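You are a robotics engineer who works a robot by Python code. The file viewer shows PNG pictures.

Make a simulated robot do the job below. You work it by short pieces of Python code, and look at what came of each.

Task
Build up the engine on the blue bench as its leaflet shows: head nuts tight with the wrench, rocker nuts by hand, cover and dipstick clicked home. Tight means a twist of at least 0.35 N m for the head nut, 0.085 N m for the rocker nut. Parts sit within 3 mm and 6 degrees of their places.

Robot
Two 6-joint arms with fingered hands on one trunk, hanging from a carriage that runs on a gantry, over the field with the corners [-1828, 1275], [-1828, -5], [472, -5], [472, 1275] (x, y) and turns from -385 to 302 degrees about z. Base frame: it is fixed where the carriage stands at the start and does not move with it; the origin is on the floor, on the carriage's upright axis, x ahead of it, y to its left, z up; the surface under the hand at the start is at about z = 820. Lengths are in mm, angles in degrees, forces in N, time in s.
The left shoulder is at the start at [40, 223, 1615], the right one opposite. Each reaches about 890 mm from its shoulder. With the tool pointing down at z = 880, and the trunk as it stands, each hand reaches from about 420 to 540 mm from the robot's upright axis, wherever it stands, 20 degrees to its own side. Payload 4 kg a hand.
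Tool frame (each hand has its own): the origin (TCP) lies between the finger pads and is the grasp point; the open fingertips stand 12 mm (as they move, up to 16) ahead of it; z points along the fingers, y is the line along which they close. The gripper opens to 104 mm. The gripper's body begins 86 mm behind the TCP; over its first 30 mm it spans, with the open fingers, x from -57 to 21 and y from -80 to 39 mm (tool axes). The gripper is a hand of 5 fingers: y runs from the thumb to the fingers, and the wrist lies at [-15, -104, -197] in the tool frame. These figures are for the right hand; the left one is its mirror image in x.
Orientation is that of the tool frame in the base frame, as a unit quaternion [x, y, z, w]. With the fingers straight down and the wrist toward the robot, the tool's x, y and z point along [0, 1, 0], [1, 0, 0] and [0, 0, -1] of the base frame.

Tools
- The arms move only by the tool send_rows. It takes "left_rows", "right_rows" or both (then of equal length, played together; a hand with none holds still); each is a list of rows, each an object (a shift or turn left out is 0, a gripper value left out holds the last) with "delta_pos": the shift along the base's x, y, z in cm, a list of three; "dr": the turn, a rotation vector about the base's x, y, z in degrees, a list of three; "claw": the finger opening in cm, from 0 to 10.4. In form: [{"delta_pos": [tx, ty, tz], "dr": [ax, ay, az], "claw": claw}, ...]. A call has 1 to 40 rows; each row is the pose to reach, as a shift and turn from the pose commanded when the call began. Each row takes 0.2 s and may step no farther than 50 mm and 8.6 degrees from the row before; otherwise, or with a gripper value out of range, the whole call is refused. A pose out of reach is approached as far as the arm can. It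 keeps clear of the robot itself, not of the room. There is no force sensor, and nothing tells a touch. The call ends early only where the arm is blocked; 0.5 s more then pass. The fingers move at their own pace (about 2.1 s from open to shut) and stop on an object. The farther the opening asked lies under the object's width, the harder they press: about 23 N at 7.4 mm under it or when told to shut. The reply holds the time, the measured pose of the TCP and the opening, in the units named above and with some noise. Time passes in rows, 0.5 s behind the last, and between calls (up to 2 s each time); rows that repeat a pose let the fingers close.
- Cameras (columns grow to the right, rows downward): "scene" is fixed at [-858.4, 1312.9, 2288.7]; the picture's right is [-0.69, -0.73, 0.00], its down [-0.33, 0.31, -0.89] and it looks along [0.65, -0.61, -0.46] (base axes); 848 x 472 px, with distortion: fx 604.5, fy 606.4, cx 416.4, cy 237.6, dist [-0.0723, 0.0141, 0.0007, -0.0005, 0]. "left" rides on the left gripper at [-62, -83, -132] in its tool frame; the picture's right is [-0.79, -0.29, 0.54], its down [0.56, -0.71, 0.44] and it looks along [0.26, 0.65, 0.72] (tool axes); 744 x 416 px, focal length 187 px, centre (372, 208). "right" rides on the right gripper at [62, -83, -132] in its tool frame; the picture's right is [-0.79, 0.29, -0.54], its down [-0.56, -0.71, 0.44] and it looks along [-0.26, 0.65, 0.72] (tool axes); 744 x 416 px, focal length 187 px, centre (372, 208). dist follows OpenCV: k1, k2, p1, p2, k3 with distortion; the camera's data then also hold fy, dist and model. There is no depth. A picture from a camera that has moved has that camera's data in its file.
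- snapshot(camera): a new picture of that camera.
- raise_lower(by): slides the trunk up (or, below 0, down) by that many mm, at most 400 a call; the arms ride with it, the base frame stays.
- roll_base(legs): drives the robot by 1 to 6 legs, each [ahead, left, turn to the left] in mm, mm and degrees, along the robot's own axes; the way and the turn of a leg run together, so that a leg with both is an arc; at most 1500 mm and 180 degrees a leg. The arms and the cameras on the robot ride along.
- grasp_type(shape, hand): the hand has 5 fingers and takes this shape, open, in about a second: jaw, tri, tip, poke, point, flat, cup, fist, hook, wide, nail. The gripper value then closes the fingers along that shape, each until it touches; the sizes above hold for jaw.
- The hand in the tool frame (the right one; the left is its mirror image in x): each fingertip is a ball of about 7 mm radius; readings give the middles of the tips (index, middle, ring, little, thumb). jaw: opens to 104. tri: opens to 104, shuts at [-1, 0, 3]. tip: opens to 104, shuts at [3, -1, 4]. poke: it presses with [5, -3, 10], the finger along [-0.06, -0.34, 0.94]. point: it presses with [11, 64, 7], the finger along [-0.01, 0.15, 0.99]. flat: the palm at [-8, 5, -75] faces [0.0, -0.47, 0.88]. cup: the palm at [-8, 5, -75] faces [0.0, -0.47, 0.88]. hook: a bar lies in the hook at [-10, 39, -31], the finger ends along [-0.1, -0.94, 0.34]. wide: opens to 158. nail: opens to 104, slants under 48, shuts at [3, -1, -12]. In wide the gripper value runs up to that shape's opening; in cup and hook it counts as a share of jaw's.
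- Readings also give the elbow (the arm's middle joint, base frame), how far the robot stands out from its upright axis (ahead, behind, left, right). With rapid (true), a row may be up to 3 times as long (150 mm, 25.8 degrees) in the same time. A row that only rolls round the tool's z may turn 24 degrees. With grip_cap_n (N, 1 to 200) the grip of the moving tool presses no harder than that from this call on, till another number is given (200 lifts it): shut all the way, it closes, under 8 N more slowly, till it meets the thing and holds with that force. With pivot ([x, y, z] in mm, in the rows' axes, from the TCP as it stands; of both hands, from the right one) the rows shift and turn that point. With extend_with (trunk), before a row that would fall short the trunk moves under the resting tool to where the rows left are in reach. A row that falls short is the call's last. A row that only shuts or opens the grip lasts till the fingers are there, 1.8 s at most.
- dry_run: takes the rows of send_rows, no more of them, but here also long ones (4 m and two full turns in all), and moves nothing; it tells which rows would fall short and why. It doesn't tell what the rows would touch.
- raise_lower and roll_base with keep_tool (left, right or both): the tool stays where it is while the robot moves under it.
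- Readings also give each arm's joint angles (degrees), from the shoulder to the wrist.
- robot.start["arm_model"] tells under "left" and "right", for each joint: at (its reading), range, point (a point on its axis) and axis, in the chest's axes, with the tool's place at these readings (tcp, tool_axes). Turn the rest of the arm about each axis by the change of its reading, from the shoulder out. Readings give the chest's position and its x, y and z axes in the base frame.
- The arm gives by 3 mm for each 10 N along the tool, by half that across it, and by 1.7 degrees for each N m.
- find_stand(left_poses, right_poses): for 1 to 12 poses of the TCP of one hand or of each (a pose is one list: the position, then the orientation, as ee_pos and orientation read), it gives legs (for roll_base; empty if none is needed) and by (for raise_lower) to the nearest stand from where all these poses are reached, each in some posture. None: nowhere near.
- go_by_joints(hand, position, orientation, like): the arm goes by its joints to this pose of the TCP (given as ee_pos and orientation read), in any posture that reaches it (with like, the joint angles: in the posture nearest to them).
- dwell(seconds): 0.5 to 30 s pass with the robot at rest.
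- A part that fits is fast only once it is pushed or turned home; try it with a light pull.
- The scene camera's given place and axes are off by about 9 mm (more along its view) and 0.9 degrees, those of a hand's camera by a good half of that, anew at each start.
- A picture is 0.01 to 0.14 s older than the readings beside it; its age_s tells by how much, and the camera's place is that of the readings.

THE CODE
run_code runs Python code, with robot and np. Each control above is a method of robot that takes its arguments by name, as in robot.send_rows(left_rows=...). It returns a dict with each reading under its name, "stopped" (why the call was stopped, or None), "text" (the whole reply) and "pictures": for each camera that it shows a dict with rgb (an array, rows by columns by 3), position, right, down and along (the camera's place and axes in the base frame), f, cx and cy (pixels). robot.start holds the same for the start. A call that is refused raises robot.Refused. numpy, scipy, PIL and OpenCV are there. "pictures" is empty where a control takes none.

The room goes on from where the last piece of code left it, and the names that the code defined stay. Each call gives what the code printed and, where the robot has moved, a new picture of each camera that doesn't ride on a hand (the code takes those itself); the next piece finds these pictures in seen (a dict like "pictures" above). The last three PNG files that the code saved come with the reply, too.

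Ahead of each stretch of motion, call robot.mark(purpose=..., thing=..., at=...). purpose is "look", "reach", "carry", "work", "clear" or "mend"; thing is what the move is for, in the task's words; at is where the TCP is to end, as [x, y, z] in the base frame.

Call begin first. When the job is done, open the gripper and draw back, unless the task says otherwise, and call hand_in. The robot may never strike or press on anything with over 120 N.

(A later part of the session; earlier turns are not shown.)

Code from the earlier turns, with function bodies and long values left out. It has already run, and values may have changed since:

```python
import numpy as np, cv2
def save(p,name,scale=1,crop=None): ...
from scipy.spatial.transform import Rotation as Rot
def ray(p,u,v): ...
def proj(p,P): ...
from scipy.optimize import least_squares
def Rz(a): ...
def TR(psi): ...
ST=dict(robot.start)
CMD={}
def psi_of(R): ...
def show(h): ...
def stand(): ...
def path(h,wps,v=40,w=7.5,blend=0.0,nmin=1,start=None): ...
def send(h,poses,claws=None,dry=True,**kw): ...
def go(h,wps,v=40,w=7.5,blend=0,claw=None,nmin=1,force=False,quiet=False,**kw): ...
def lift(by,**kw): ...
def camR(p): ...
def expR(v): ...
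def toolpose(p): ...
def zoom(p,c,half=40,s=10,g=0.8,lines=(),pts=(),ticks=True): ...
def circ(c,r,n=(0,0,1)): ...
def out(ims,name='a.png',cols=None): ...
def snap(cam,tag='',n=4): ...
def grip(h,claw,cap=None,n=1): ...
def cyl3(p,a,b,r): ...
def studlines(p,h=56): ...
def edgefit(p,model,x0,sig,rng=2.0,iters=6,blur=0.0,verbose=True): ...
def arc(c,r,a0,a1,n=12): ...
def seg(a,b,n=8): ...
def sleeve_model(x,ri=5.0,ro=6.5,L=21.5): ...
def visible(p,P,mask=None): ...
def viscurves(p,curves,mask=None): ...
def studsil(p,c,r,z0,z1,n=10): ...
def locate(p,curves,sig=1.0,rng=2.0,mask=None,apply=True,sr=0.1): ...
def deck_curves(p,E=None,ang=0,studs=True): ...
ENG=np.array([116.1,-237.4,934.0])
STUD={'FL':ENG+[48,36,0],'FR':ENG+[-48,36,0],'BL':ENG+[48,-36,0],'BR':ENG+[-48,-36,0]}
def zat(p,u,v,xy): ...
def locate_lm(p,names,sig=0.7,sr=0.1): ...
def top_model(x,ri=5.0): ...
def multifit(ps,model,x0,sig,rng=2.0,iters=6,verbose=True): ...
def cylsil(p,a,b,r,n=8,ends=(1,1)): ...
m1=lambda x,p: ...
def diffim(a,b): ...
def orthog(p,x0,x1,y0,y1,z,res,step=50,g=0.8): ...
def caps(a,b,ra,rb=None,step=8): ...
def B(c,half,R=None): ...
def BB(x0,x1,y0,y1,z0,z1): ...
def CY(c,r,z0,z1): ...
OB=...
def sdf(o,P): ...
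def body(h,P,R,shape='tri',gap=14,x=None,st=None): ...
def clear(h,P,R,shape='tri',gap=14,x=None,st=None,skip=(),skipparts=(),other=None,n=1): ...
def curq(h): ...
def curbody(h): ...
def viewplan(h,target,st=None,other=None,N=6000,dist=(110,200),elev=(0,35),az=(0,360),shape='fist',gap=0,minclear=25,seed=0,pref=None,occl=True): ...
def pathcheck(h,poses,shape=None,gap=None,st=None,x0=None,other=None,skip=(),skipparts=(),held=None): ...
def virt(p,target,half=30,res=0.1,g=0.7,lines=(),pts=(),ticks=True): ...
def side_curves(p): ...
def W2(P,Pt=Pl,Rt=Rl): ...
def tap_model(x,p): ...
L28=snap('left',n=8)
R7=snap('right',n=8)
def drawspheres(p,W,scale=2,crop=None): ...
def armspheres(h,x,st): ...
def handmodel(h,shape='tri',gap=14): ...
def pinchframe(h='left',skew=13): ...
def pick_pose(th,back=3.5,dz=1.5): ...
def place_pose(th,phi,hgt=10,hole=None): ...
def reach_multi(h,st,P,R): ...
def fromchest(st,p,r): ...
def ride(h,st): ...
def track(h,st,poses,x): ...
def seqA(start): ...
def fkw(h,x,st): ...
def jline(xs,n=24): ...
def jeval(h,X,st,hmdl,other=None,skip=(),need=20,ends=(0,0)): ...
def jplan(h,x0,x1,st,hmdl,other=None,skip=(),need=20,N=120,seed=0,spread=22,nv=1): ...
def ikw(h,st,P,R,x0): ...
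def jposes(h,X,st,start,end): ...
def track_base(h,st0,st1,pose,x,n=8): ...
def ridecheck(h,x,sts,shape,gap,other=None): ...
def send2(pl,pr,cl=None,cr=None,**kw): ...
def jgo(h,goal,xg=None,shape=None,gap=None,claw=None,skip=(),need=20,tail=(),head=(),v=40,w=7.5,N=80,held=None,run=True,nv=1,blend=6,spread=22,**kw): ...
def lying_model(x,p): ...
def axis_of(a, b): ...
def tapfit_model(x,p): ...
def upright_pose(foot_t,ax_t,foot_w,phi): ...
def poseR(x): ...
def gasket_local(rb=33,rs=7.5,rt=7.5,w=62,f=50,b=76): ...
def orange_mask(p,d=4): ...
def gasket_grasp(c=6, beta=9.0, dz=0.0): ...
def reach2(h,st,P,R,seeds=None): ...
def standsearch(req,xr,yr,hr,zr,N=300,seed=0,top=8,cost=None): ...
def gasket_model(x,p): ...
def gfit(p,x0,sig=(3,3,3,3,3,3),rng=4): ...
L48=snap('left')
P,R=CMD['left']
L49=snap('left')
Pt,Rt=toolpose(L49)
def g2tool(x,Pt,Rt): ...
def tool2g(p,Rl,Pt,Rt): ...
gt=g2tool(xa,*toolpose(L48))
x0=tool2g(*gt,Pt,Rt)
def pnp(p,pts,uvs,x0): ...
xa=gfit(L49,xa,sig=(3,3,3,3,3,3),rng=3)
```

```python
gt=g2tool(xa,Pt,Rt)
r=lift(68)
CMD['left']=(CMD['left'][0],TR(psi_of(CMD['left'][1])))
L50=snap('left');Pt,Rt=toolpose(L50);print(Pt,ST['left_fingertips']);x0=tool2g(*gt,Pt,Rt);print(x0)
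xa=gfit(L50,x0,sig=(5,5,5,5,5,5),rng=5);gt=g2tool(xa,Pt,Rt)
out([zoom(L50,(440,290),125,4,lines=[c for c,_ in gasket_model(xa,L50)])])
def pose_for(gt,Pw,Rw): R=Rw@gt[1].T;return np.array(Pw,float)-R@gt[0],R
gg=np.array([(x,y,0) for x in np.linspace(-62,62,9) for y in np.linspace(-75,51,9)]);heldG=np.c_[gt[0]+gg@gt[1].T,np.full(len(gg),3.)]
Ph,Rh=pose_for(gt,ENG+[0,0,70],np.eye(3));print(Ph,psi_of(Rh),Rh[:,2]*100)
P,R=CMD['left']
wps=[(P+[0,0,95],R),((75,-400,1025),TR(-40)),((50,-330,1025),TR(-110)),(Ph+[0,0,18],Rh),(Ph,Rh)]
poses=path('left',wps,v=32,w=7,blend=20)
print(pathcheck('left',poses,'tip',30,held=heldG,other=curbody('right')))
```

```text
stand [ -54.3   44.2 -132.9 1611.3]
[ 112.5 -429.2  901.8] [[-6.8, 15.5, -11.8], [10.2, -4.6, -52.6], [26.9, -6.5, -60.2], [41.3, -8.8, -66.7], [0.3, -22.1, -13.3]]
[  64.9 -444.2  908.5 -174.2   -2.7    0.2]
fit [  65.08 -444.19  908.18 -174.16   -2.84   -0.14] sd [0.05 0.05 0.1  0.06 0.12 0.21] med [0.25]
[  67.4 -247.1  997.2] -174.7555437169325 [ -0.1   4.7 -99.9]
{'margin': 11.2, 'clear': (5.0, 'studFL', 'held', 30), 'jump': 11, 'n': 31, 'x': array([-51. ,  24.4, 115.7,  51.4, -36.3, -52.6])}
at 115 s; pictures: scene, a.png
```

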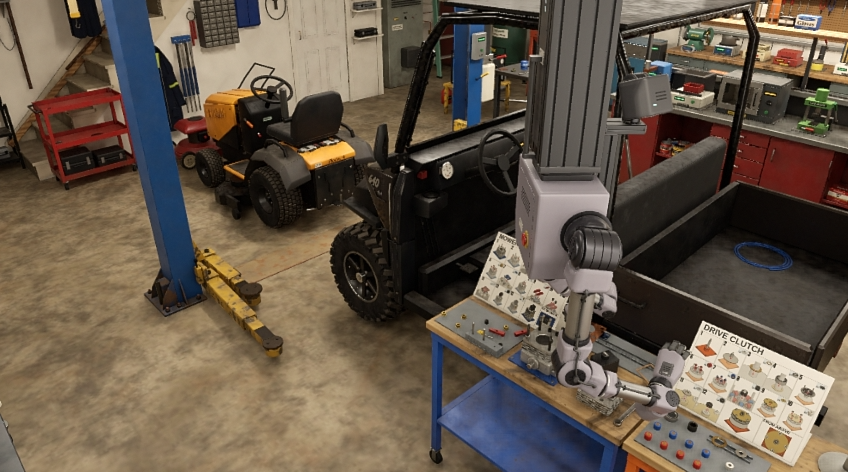

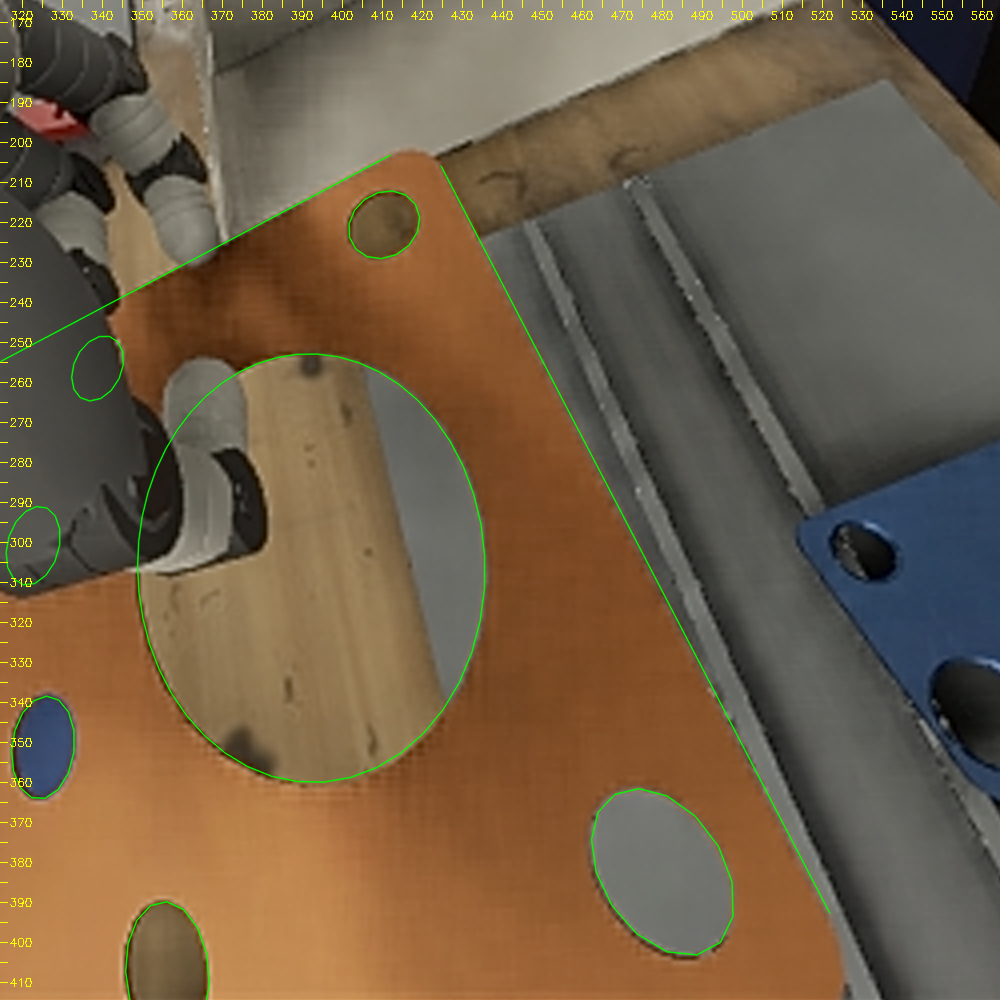

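```python
r=send('left',poses);show('left');print(ST['left_fingertips'])
L51=snap('left')
def engine_side_curves(p):
    cs=[(arc([208.8+0,-178.7,829],4.5,0,360,10),0)][:0]
    for k in STUD: cs+=studsil(p,STUD[k],4.5,950,975)
    return cs
Pt,Rt=toolpose(L51);x0=tool2g(*gt,Pt,Rt);print(Pt,x0)
xa=gfit(L51,x0,sig=(5,5,5,5,5,5),rng=5)
save(L51,'b.png',2)
out([zoom(L51,(430,290),125,5,lines=[c for c,_ in gasket_model(xa,L51)]+[(c,(255,0,255)) for c,_ in deck_curves(L51)]+[(circ(s+[0,0,61],4.5),(0,255,255)) for s in STUD.values()])])
```

```text
left t 122.0 P [  66.9 -247.1  998. ] err [-0.5  0.   0.8] rerr [0.1 0.3 0. ] psi -174.7 tilt 2.8 gap 19.8 q [-50.9  24.7 115.8  51.8 -36.2 -52.5]
[[-7.3, 15.5, -12.2], [10.2, -4.6, -52.6], [26.9, -6.5, -60.2], [41.3, -8.8, -66.7], [-1.6, -21.1, -12.9]]
[  65.9 -248.3  997.6] [ 114.6 -238.5 1004.2    0.1   -0.     0.1]
fit [ 115.94 -239.52 1002.36   -1.07   -0.67    2.41] sd [0.05 0.05 0.1  0.06 0.11 0.21] med [0.29]
at 122 s; pictures: scene, b.png, a.png
```

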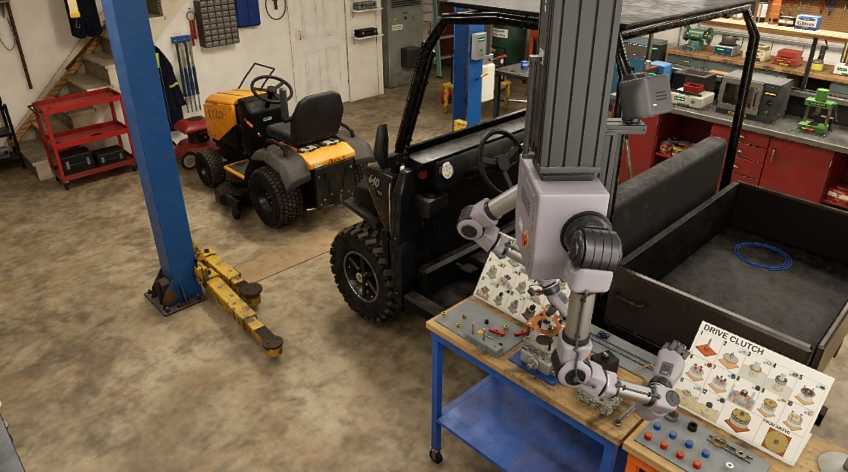

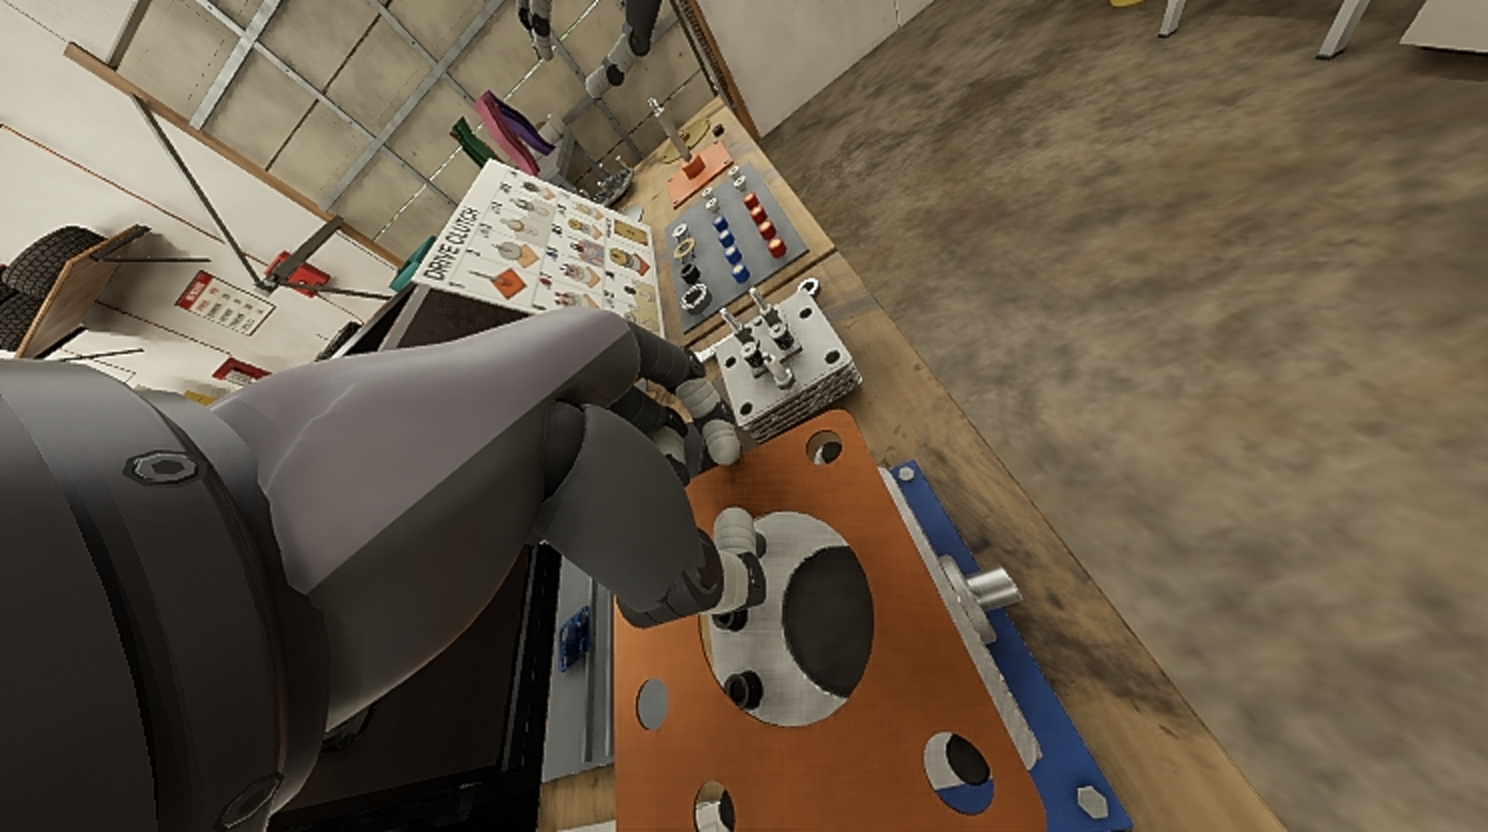

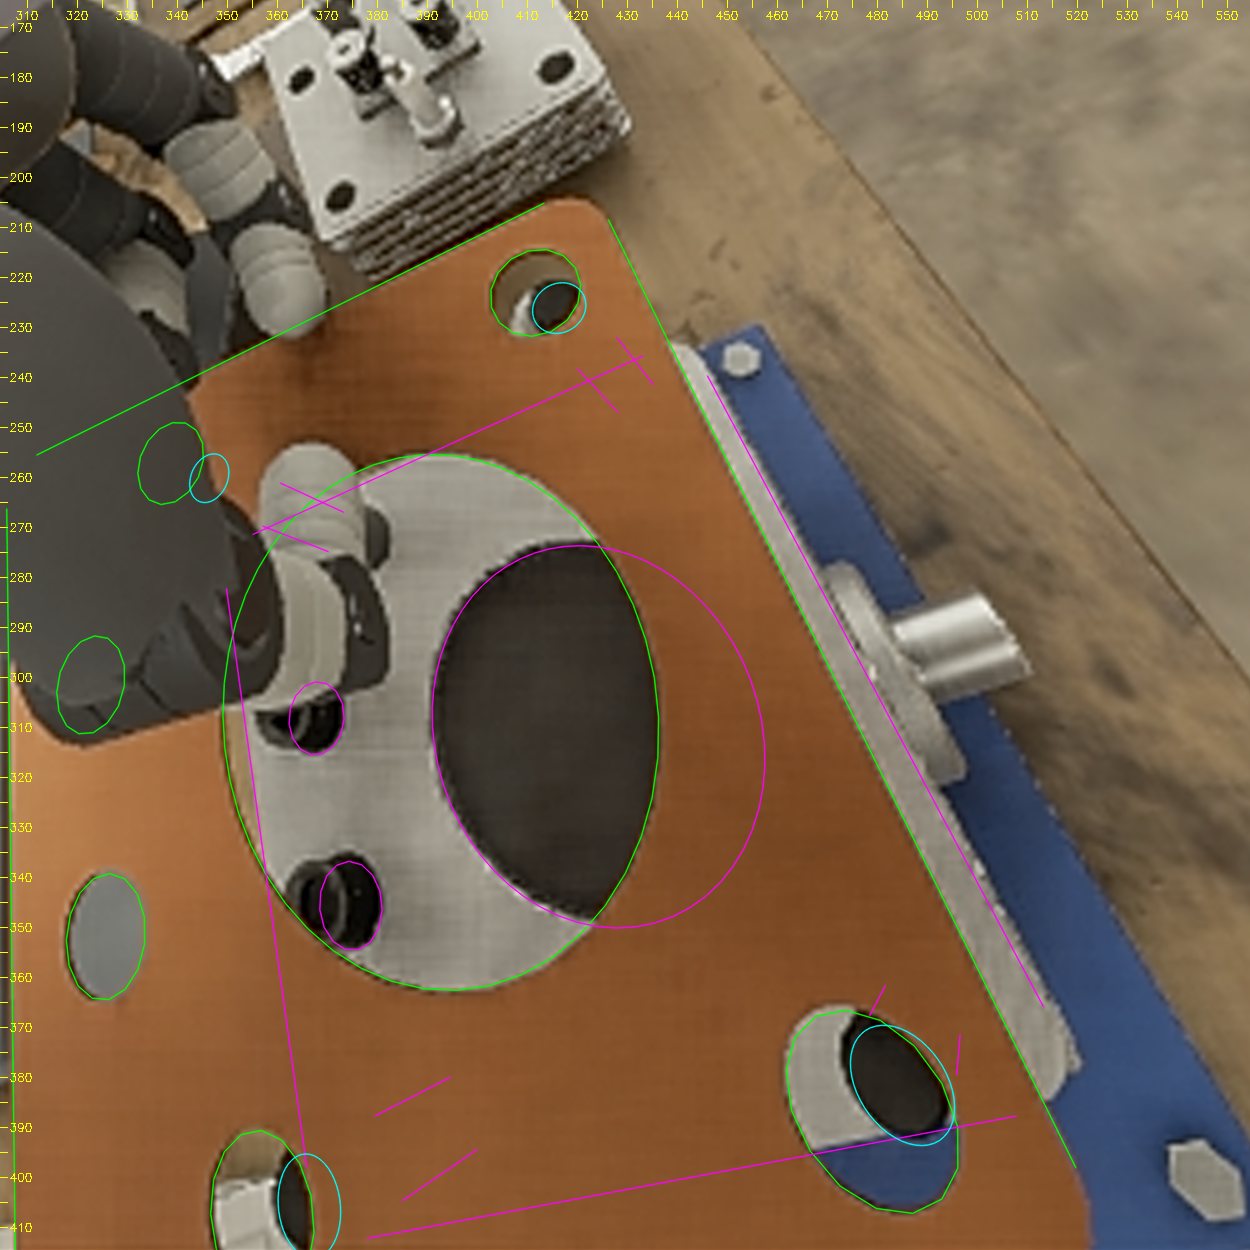

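```python
cs=[(arc(ENG,31.9,170,350,40),0),(ENG+seg([-52,50,0],[-5,50,0],10),0),(ENG+seg([15,50,0],[52,50,0],10),0),(arc(STUD['FL']+[0,0,61.5],4.3,200,400,12),0),(arc(STUD['FR']+[0,0,61.5],4.3,150,330,8),0),(arc(STUD['BL']+[0,0,61.5],4.3,200,340,8),0)]
Pt,Rt=locate(L51,cs,rng=3,mask=np.full((416,744),255,np.uint8))
x0=xa.copy();xa=gfit(L51,x0,sig=(5,5,5,5,5,5),rng=3);gt=g2tool(xa,Pt,Rt)
out([zoom(L51,(430,290),125,5,lines=[(c,(255,0,255)) for c,_ in cs])])
Pl7,Rl7=toolpose(L28)
def intool(p,Pt,Rt):
    q=dict(p);q['position']=Rt.T@(p['position']-Pt);q['right'],q['down'],q['along']=(Rt.T@camR(p)).T;return q
q=intool(R7,Pl7,Rl7)
def hitx(p,u,v,x):
    o,d=ray(p,u,v);return o+d*(x-o[0])/d[0]
for n,(u,v,x) in dict(ringtip=(825,175,26),ringDIP=(790,215,21),ringmid=(822,265,22),idxDIP=(780,332,-14),idxPIP=(885,275,-18),idxMCP=(995,150,-20),midPIP=(915,365,5),midDIP=(820,395,5)).items(): print(n,hitx(q,u/3,v/3,x))
print(L28['tips'])
print([Rt.T@(s+[0,0,61]-Pt) for s in STUD.values()])
```

```text
fit [ 0.57 -0.2  -1.72 -0.08 -0.04  0.08] sd [0.23 0.27 0.23 0.08 0.07 0.07] n 80 / 86 med 0.25
tool by camera [  66.6 -248.8  995.9] minus reading [-0.3 -1.7 -2.1] minus cmd [-0.8 -1.7 -1.3]
fit [ 116.68 -239.96 1000.69   -1.     -0.74    2.37] sd [0.05 0.05 0.1  0.06 0.11 0.22] med [0.27]
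ringtip [ 26.   -7.2 -56.5]
ringDIP [ 21.   -2.6 -39.5]
ringmid [ 22.   10.4 -36.6]
idxDIP [-14.   29.2  -9.3]
idxPIP [-18.   35.2 -35.3]
idxMCP [-20.   31.1 -75.8]
midPIP [  5.   48.1 -31.7]
midDIP [ 5.  38.5 -7.6]
[[ -6.4  20.4   4.5]
 [  9.7  20.7   3.8]
 [ 26.4  -7.  -56.1]
 [ 41.5  -9.7 -62.8]
 [ -0.1 -21.1   2.7]]
[array([ -37.9, -101.5,    2.8]), array([-47. ,  -5.9,   3.1]), array([ 33.7, -94.7,  -0.5]), array([24.6,  0.9, -0.2])]
at 122 s; pictures: a.png
```

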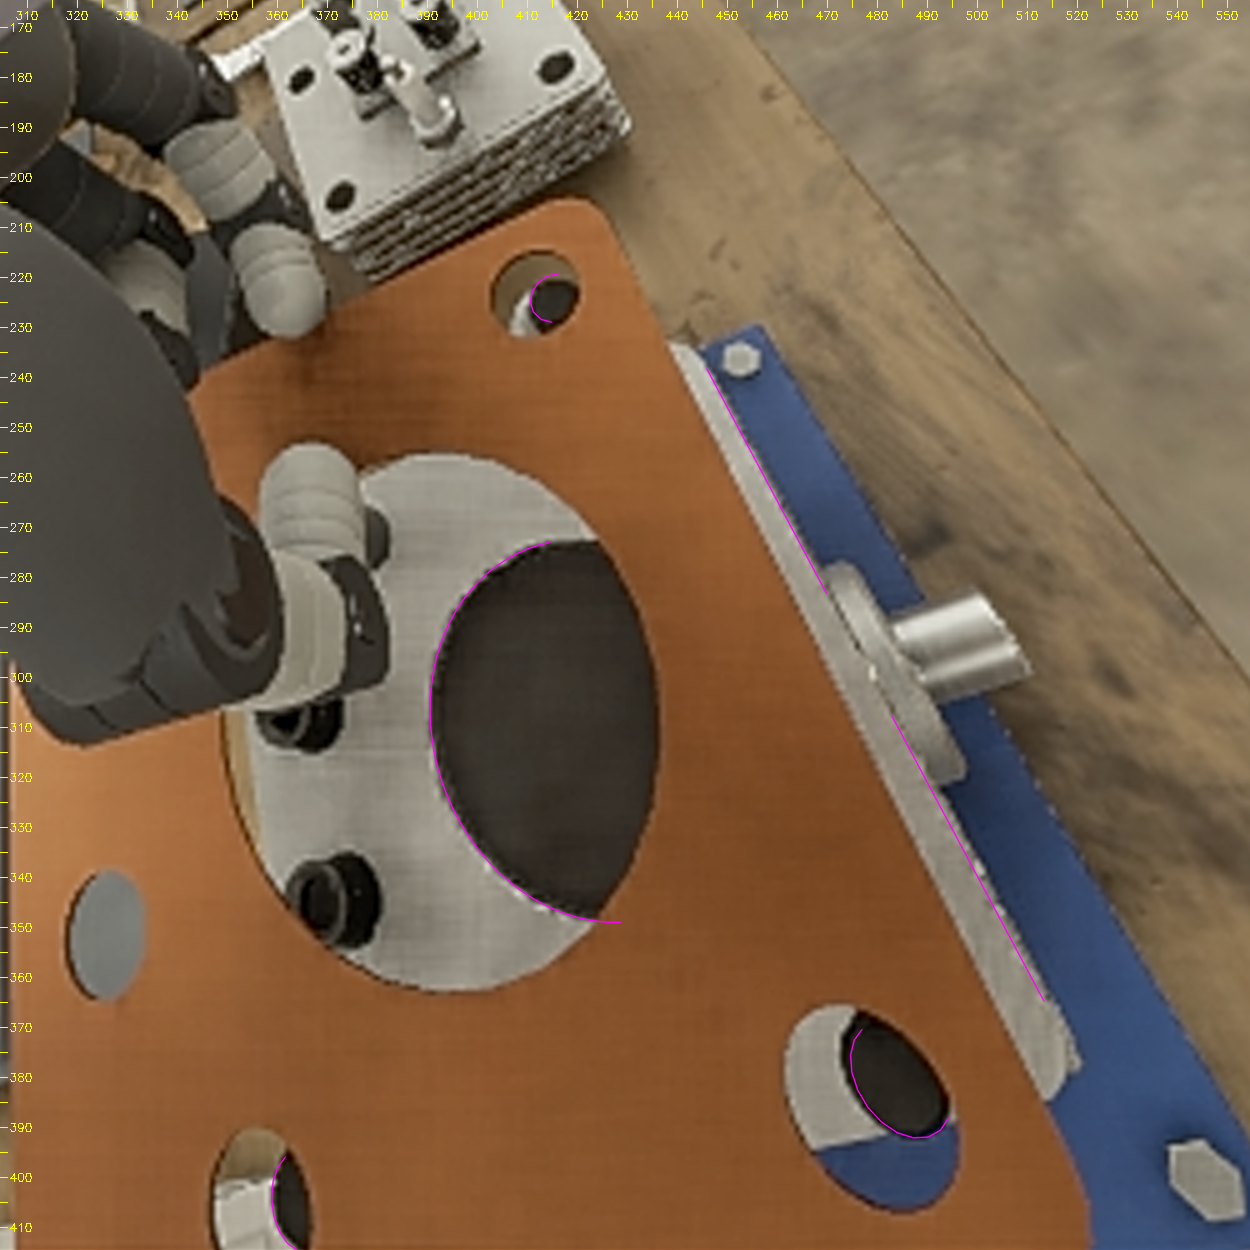

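```python
import inspect
print(CMD['left'], stand())
print(gt, xa)
print(OB.keys())
```

```text
(array([  67.4, -247.1,  997.2]), array([[ 0.1, -1. , -0. ],
       [-1. , -0.1,  0. ],
       [-0. , -0. , -1. ]])) (-54.3, 44.0, np.float64(-132.90079728951525), 1611.3)
(array([ -4.3, -50.7,  -4.5]), array([[ 0.1, -1. , -0.1],
       [-1. , -0.1, -0. ],
       [ 0. ,  0.1, -1. ]])) [ 116.7 -240.  1000.7   -1.    -0.7    2.4]
dict_keys(['table', 'plate', 'block', 'shaft', 'tube', 'head', 'headtop', 'cover', 'holder', 'rods', 'tray', 'backtray', 'leaf', 'leafback', 'leaf2', 'bed', 'studFL', 'studFR', 'studBL', 'studBR', 'tapR', 'slvFL', 'slvBR', 'tapL', 'rails', 'guide'])
at 122 s; pictures: none, as the robot has not moved
```

```python
L52=snap('left')
Sx=snap('scene')
save(L52,'a.png',2)
save(Sx,'b.png',2)
print(OB)
```

```text
{'table': ('b', array([-345. , -357. ,  760.5]), array([955. , 243. ,  60.5]), array([[1., 0., 0.],
       [0., 1., 0.],
       [0., 0., 1.]])), 'plate': ('b', array([ 116. , -250.5,  823.5]), array([104. ,  82.5,   3.5]), array([[1., 0., 0.],
       [0., 1., 0.],
       [0., 0., 1.]])), 'block': ('b', array([ 116. , -250.5,  877. ]), array([66. , 67.5, 57. ]), array([[1., 0., 0.],
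       [0., 1., 0.],
       [0., 0., 1.]])), 'shaft': ('b', array([ 116. , -166.5,  860. ]), array([16. , 16.5, 20. ]), array([[1., 0., 0.],
       [0., 1., 0.],
       [0., 0., 1.]])), 'tube': ('c', array([  29.4, -214.3,  869.5]), array([12. , 49.5]), None), 'head': ('b', array([-141.5, -234.5,  844.5]), array([65.5, 65.5, 24.5]), array([[1., 0., 0.],
       [0., 1., 0.],
       [0., 0., 1.]])), 'headtop': ('b', array([-130. , -235. ,  894.5]), array([42. , 25. , 34.5]), array([[1., 0., 0.],
       [0., 1., 0.],
       [0., 0., 1.]])), 'cover': ('b', array([ -70., -359.,  863.]), array([45., 35., 43.]), array([[ 0.8,  0.6,  0. ],
       [-0.6,  0.8, -0. ],
       [-0. ,  0. ,  1. ]])), 'holder': ('b', array([ 342.5, -167.5,  834. ]), array([82.5, 20.5, 14. ]), array([[1., 0., 0.],
       [0., 1., 0.],
       [0., 0., 1.]])), 'rods': ('b', array([ 369. , -166.5,  858.5]), array([32. ,  4.5, 38.5]), array([[1., 0., 0.],
       [0., 1., 0.],
       [0., 0., 1.]])), 'tray': ('b', array([ 422.5, -251.5,  822. ]), array([167.5, 108.5,   2. ]), array([[1., 0., 0.],
       [0., 1., 0.],
       [0., 0., 1.]])), 'backtray': ('b', array([ -62.5, -508.5,  822.2]), array([212.5,  81.5,   2.2]), array([[1., 0., 0.],
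       [0., 1., 0.],
       [0., 0., 1.]])), 'leaf': ('b', array([ 394. , -473.9,  955. ]), array([212.,   4., 154.]), array([[ 1. ,  0. ,  0. ],
       [ 0. ,  0.9, -0.5],
       [ 0. ,  0.5,  0.9]])), 'leafback': ('b', array([ 394. , -572.5,  952.5]), array([210. ,  27.5, 132.5]), array([[1., 0., 0.],
       [0., 1., 0.],
       [0., 0., 1.]])), 'leaf2': ('b', array([-520., -472.,  955.]), array([215.,  12., 156.]), array([[ 1. ,  0. ,  0. ],
       [ 0. ,  0.9, -0.5],
       [ 0. ,  0.5,  0.9]])), 'bed': ('b', array([-400., -795.,  845.]), array([1100.,  105.,  245.]), array([[1., 0., 0.],
       [0., 1., 0.],
       [0., 0., 1.]])), 'studFL': ('c', array([ 164.1, -201.4,  965. ]), array([ 4.7, 31. ]), None), 'studFR': ('c', array([  68.1, -201.4,  965. ]), array([ 4.7, 31. ]), None), 'studBL': ('c', array([ 164.1, -273.4,  965. ]), array([ 4.7, 31. ]), None), 'studBR': ('c', array([  68.1, -273.4,  965. ]), array([ 4.7, 31. ]), None), 'tapR': ('c', array([  99. , -294.6,  941. ]), array([6.6, 7. ]), None), 'slvFL': ('c', array([ 164.1, -201.4,  940. ]), array([6.6, 6. ]), None), 'slvBR': ('c', array([  68.1, -273.4,  940. ]), array([6.6, 6. ]), None), 'tapL': ('c', array([ 133. , -294.5,  941. ]), array([6.6, 7. ]), None), 'rails': ('b', array([ -61.5, -508.5,  827.5]), array([206.5,  17.5,   7.5]), array([[1., 0., 0.],
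       [0., 1., 0.],
       [0., 0., 1.]])), 'guide': ('b', array([  40., -543.,  831.]), array([26., 23., 11.]), array([[1., 0., 0.],
       [0., 1., 0.],
       [0., 0., 1.]]))}
at 122 s; pictures: a.png, b.png
```

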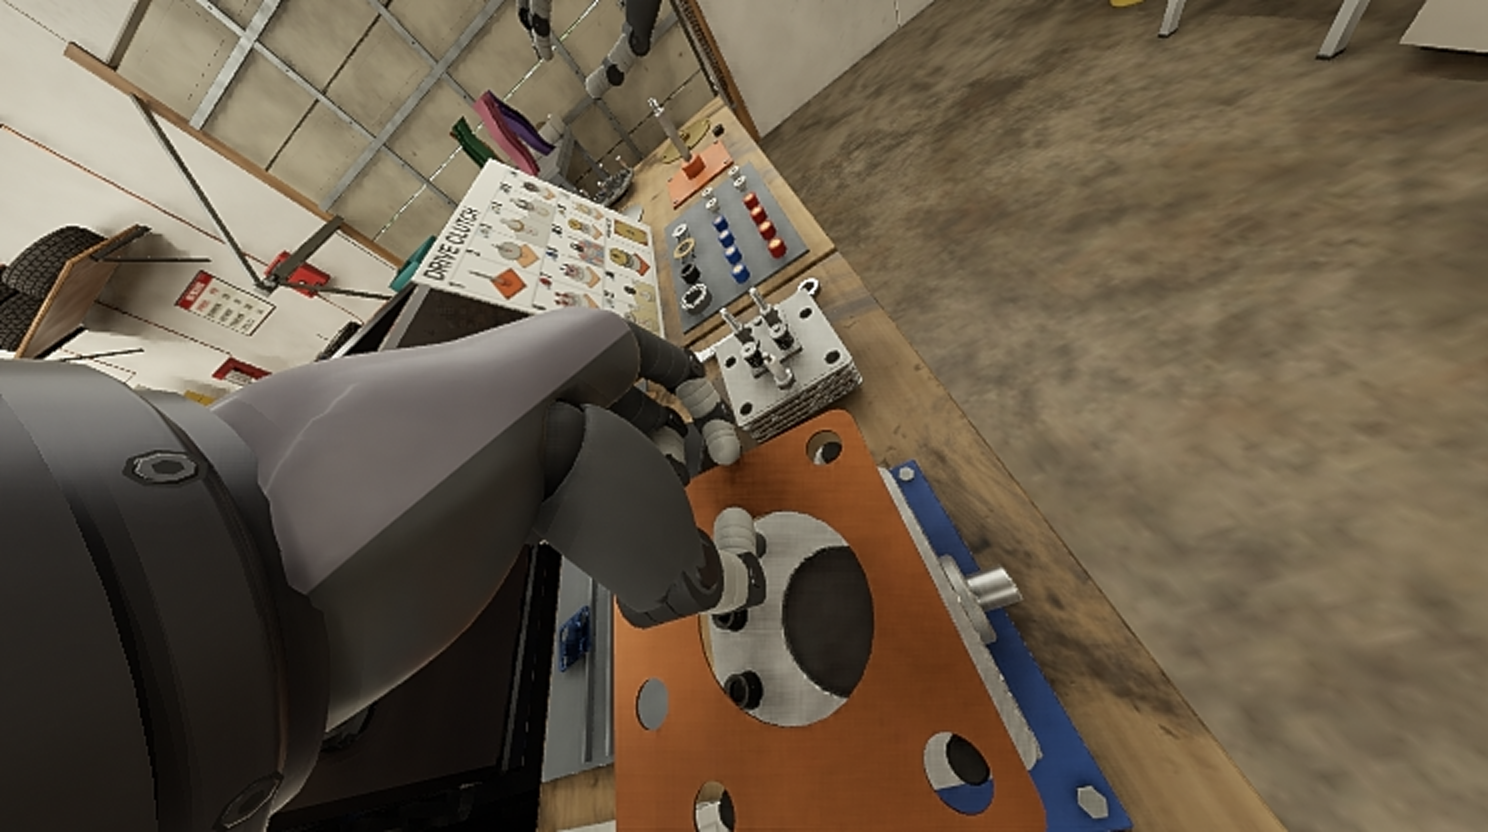

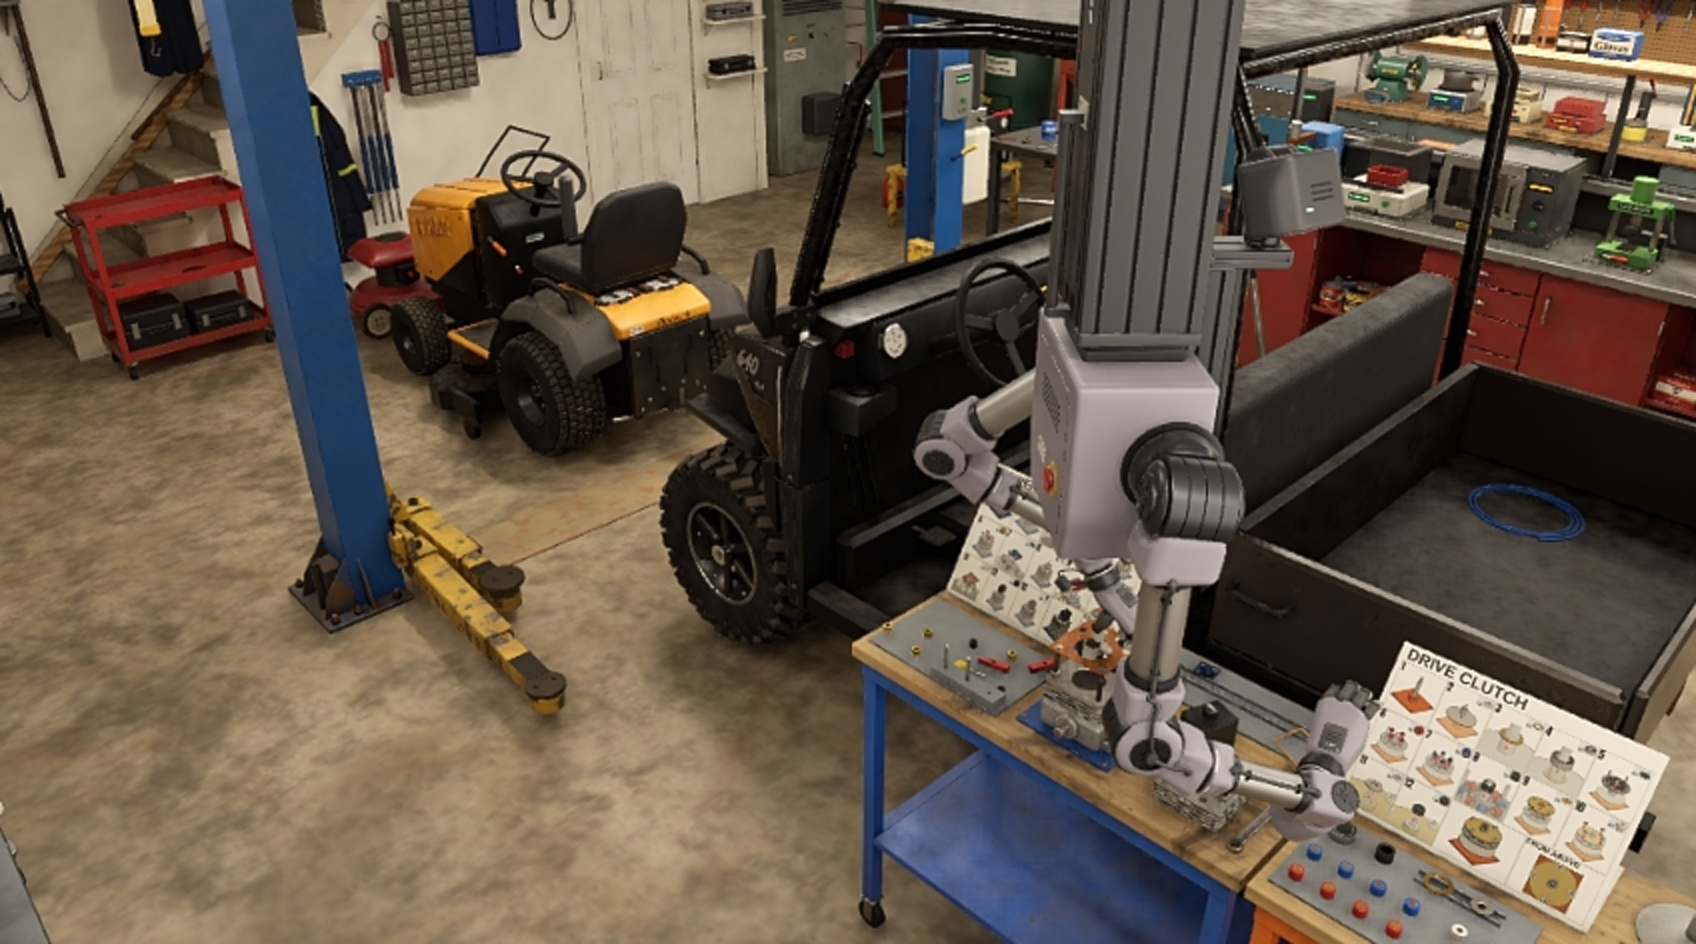

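```python
off=np.array([0.8,1.7,1.3])
def gpose(z):
    P,R=pose_for(gt,[116.1,-237.4,z],np.eye(3));return P+off,R
Pa,Ra=gpose(1000.0);Pb,Rb=gpose(982.0)
print(Pa,psi_of(Ra),Pb)
robot.mark(purpose='carry',thing='head gasket',at=[float(v) for v in gpose(974)[0]])
poses=path('left',[(Pa,Ra)],v=4,w=2,nmin=2)+path('left',[(Pb,Rb)],v=5,start=(Pa,Ra))
print(pathcheck('left',poses,'tip',0,skip=('studFR',)))
send('left',poses);show('left')
L53=snap('left');save(L53,'a.png',2)
```

```text
[  67.3 -245.4  994.3] -173.5269778356467 [  67.3 -245.4  976.3]
{'margin': 15.2, 'clear': (4.2, 'studBR', 'ring', 7), 'jump': 3, 'n': 8, 'x': array([-48.1,  20.7, 112. ,  48.2, -38.6, -52.6])}
left t 123.9 P [  66.5 -246.4  976.9] err [-0.8 -1.   0.6] rerr [-0.1 -0.  -0.1] psi -173.6 tilt 3.9 gap 19.9 q [-48.1  20.9 112.3  48.1 -38.8 -52.4]
at 124 s; pictures: scene, a.png
```

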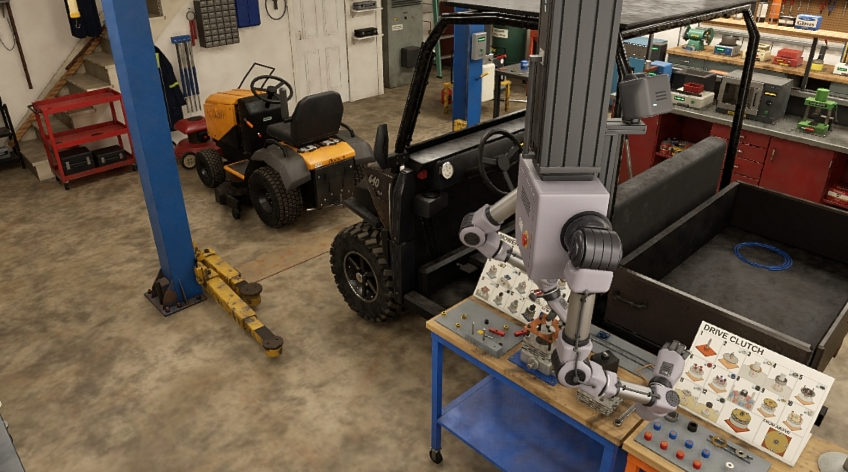

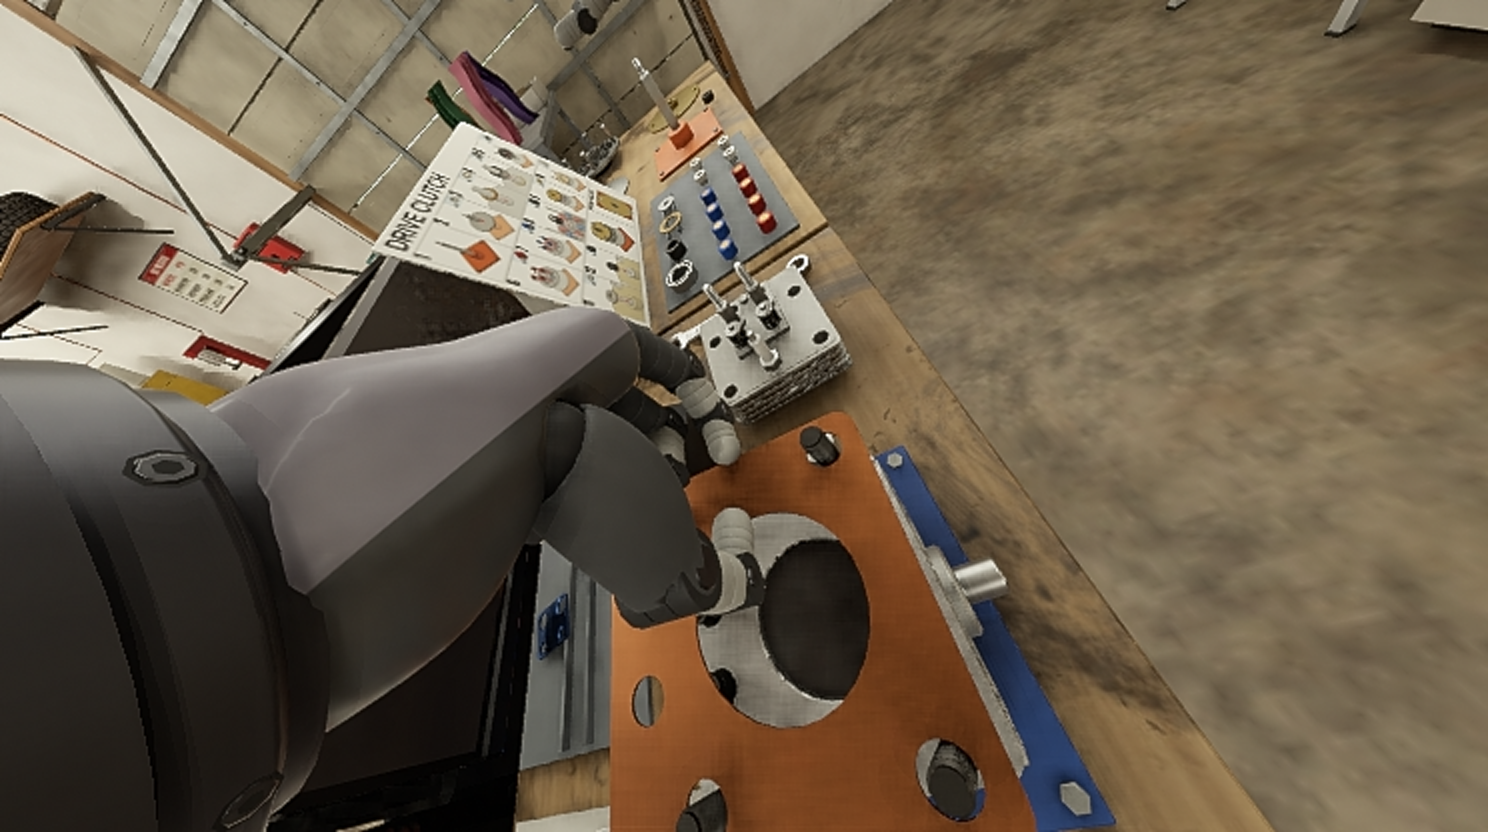

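```python
x0=tool2g(*gt,*toolpose(L53));print(x0)
xb=gfit(L53,x0)
# stud tops and bore as references
cs=[(arc(np.r_[STUD[k][:2],995.5],4.3,0,360,24),0) for k in('FL','FR','BL')]
lines=[c for c,_ in gasket_model(xb,L53)]+[(c,(255,0,0)) for c,_ in cs]+[(arc(ENG,31.9,0,360,90),(255,0,0))]
ims=[virt(L53,np.r_[STUD[k][:2],985],half=16,res=0.08,lines=lines) for k in('FL','FR','BL')]
ims+=[virt(L53,np.r_[STUD[k][:2],985],half=16,res=0.08) for k in('FL','FR','BL')]
out(ims,'a.png',3)
```

```text
[ 115.8 -236.3  983.6   -0.2   -0.1    0. ]
fit [ 115.73 -237.54  983.61   -1.65   -0.43   -0.02] sd [0.05 0.05 0.11 0.07 0.12 0.22] med [0.29]
at 124 s; pictures: a.png
```

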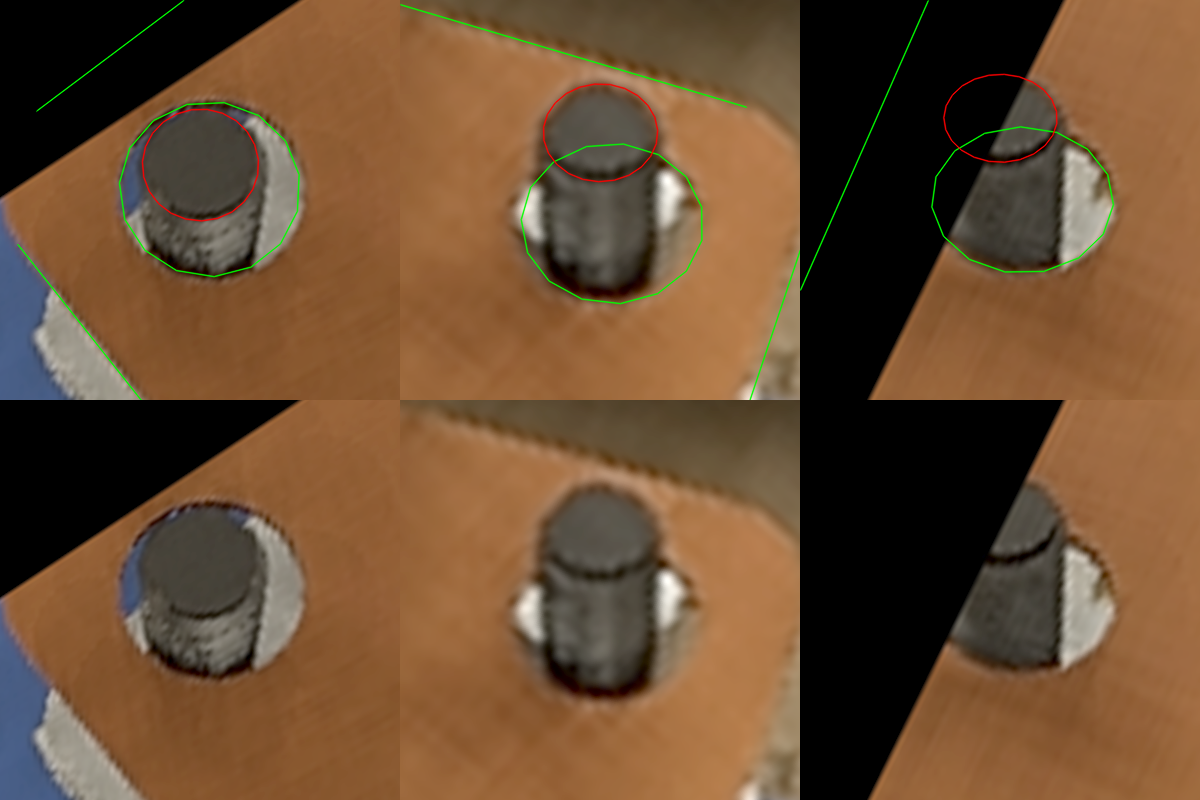

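```python
P0,R0=CMD['left'];c=np.array([116.1,-237.4,0]);Rm=Rz(1.2)
P1=c+Rm@(P0-c)+np.array([0.2,0,-5.5]);R1=Rm@R0
go('left',[(P1,R1)],v=4,w=2)
robot.mark(purpose='clear',thing='head gasket',at=[float(v) for v in P1])
grip('left',4.0)
L54=snap('left');save(L54,'a.png',2)
```

```text
left t 124.9 P [  67.2 -246.3  972.8] err [-0.5  0.1  2. ] rerr [ 0.1  0.  -0.4] psi -172.7 tilt 4.1 gap 19.9 q [-47.5  20.5 111.1  48.3 -38.2 -52.1]
gap 19.9 tips [[-6.1, 15.5, -12.2], [10.2, -4.6, -52.6], [-0.8, -20.8, -12.8]] t 125.2
at 125 s; pictures: scene, a.png
```

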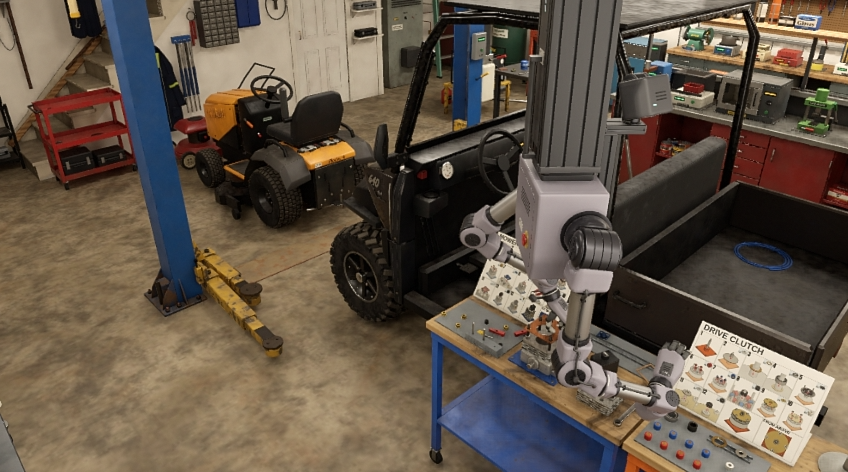

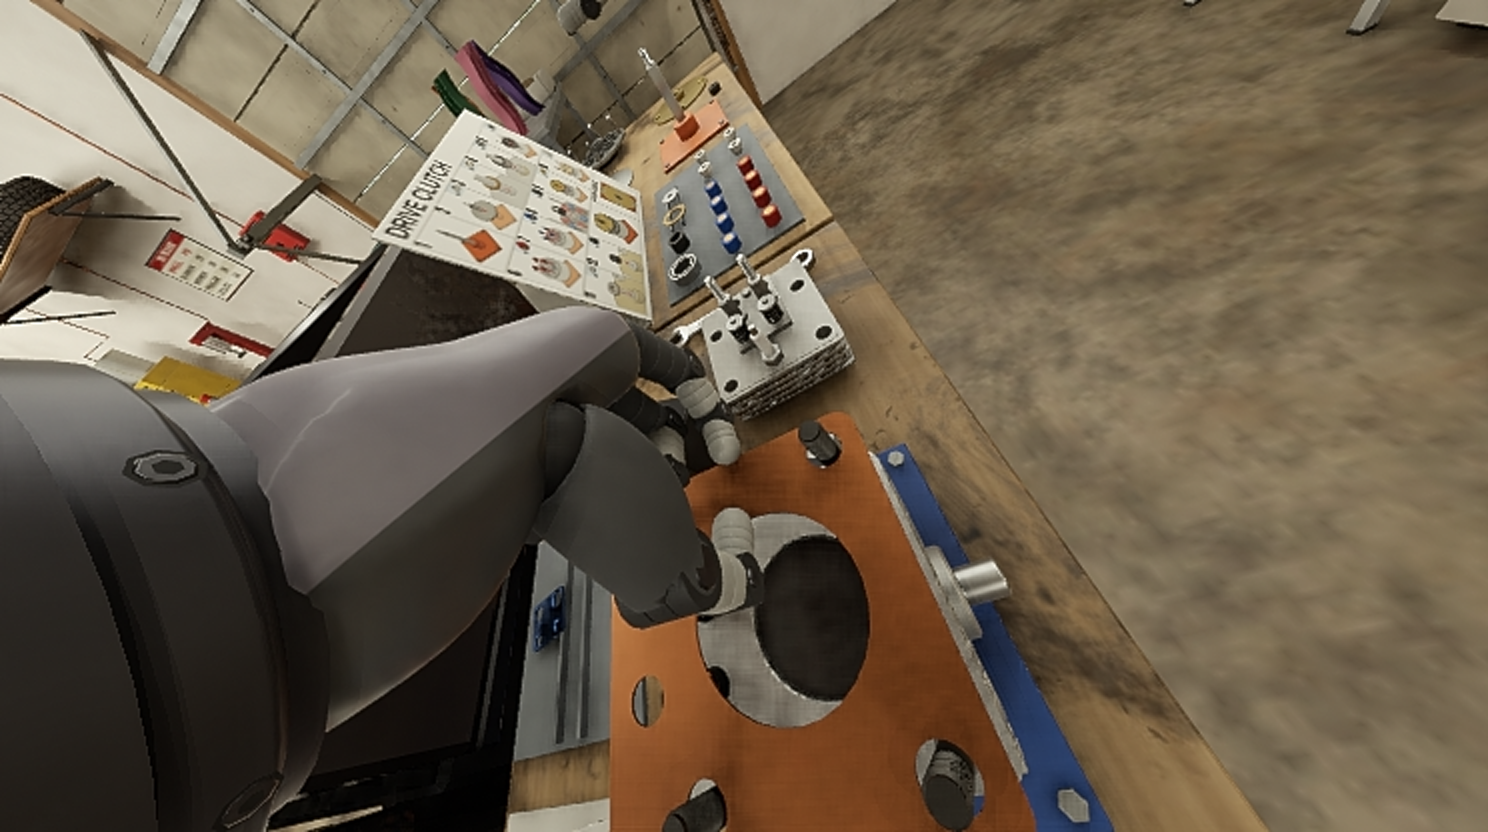

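```python
L55=snap('left');save(L55,'a.png',2);print(ST['t'],ST['left_finger_gap'],ST['left_fingertips'])
```

```text
125.2 19.9 [[-6.1, 15.5, -12.2], [10.2, -4.6, -52.6], [26.9, -6.5, -60.2], [41.3, -8.8, -66.7], [-0.8, -20.8, -12.8]]
at 125 s; pictures: a.png
```

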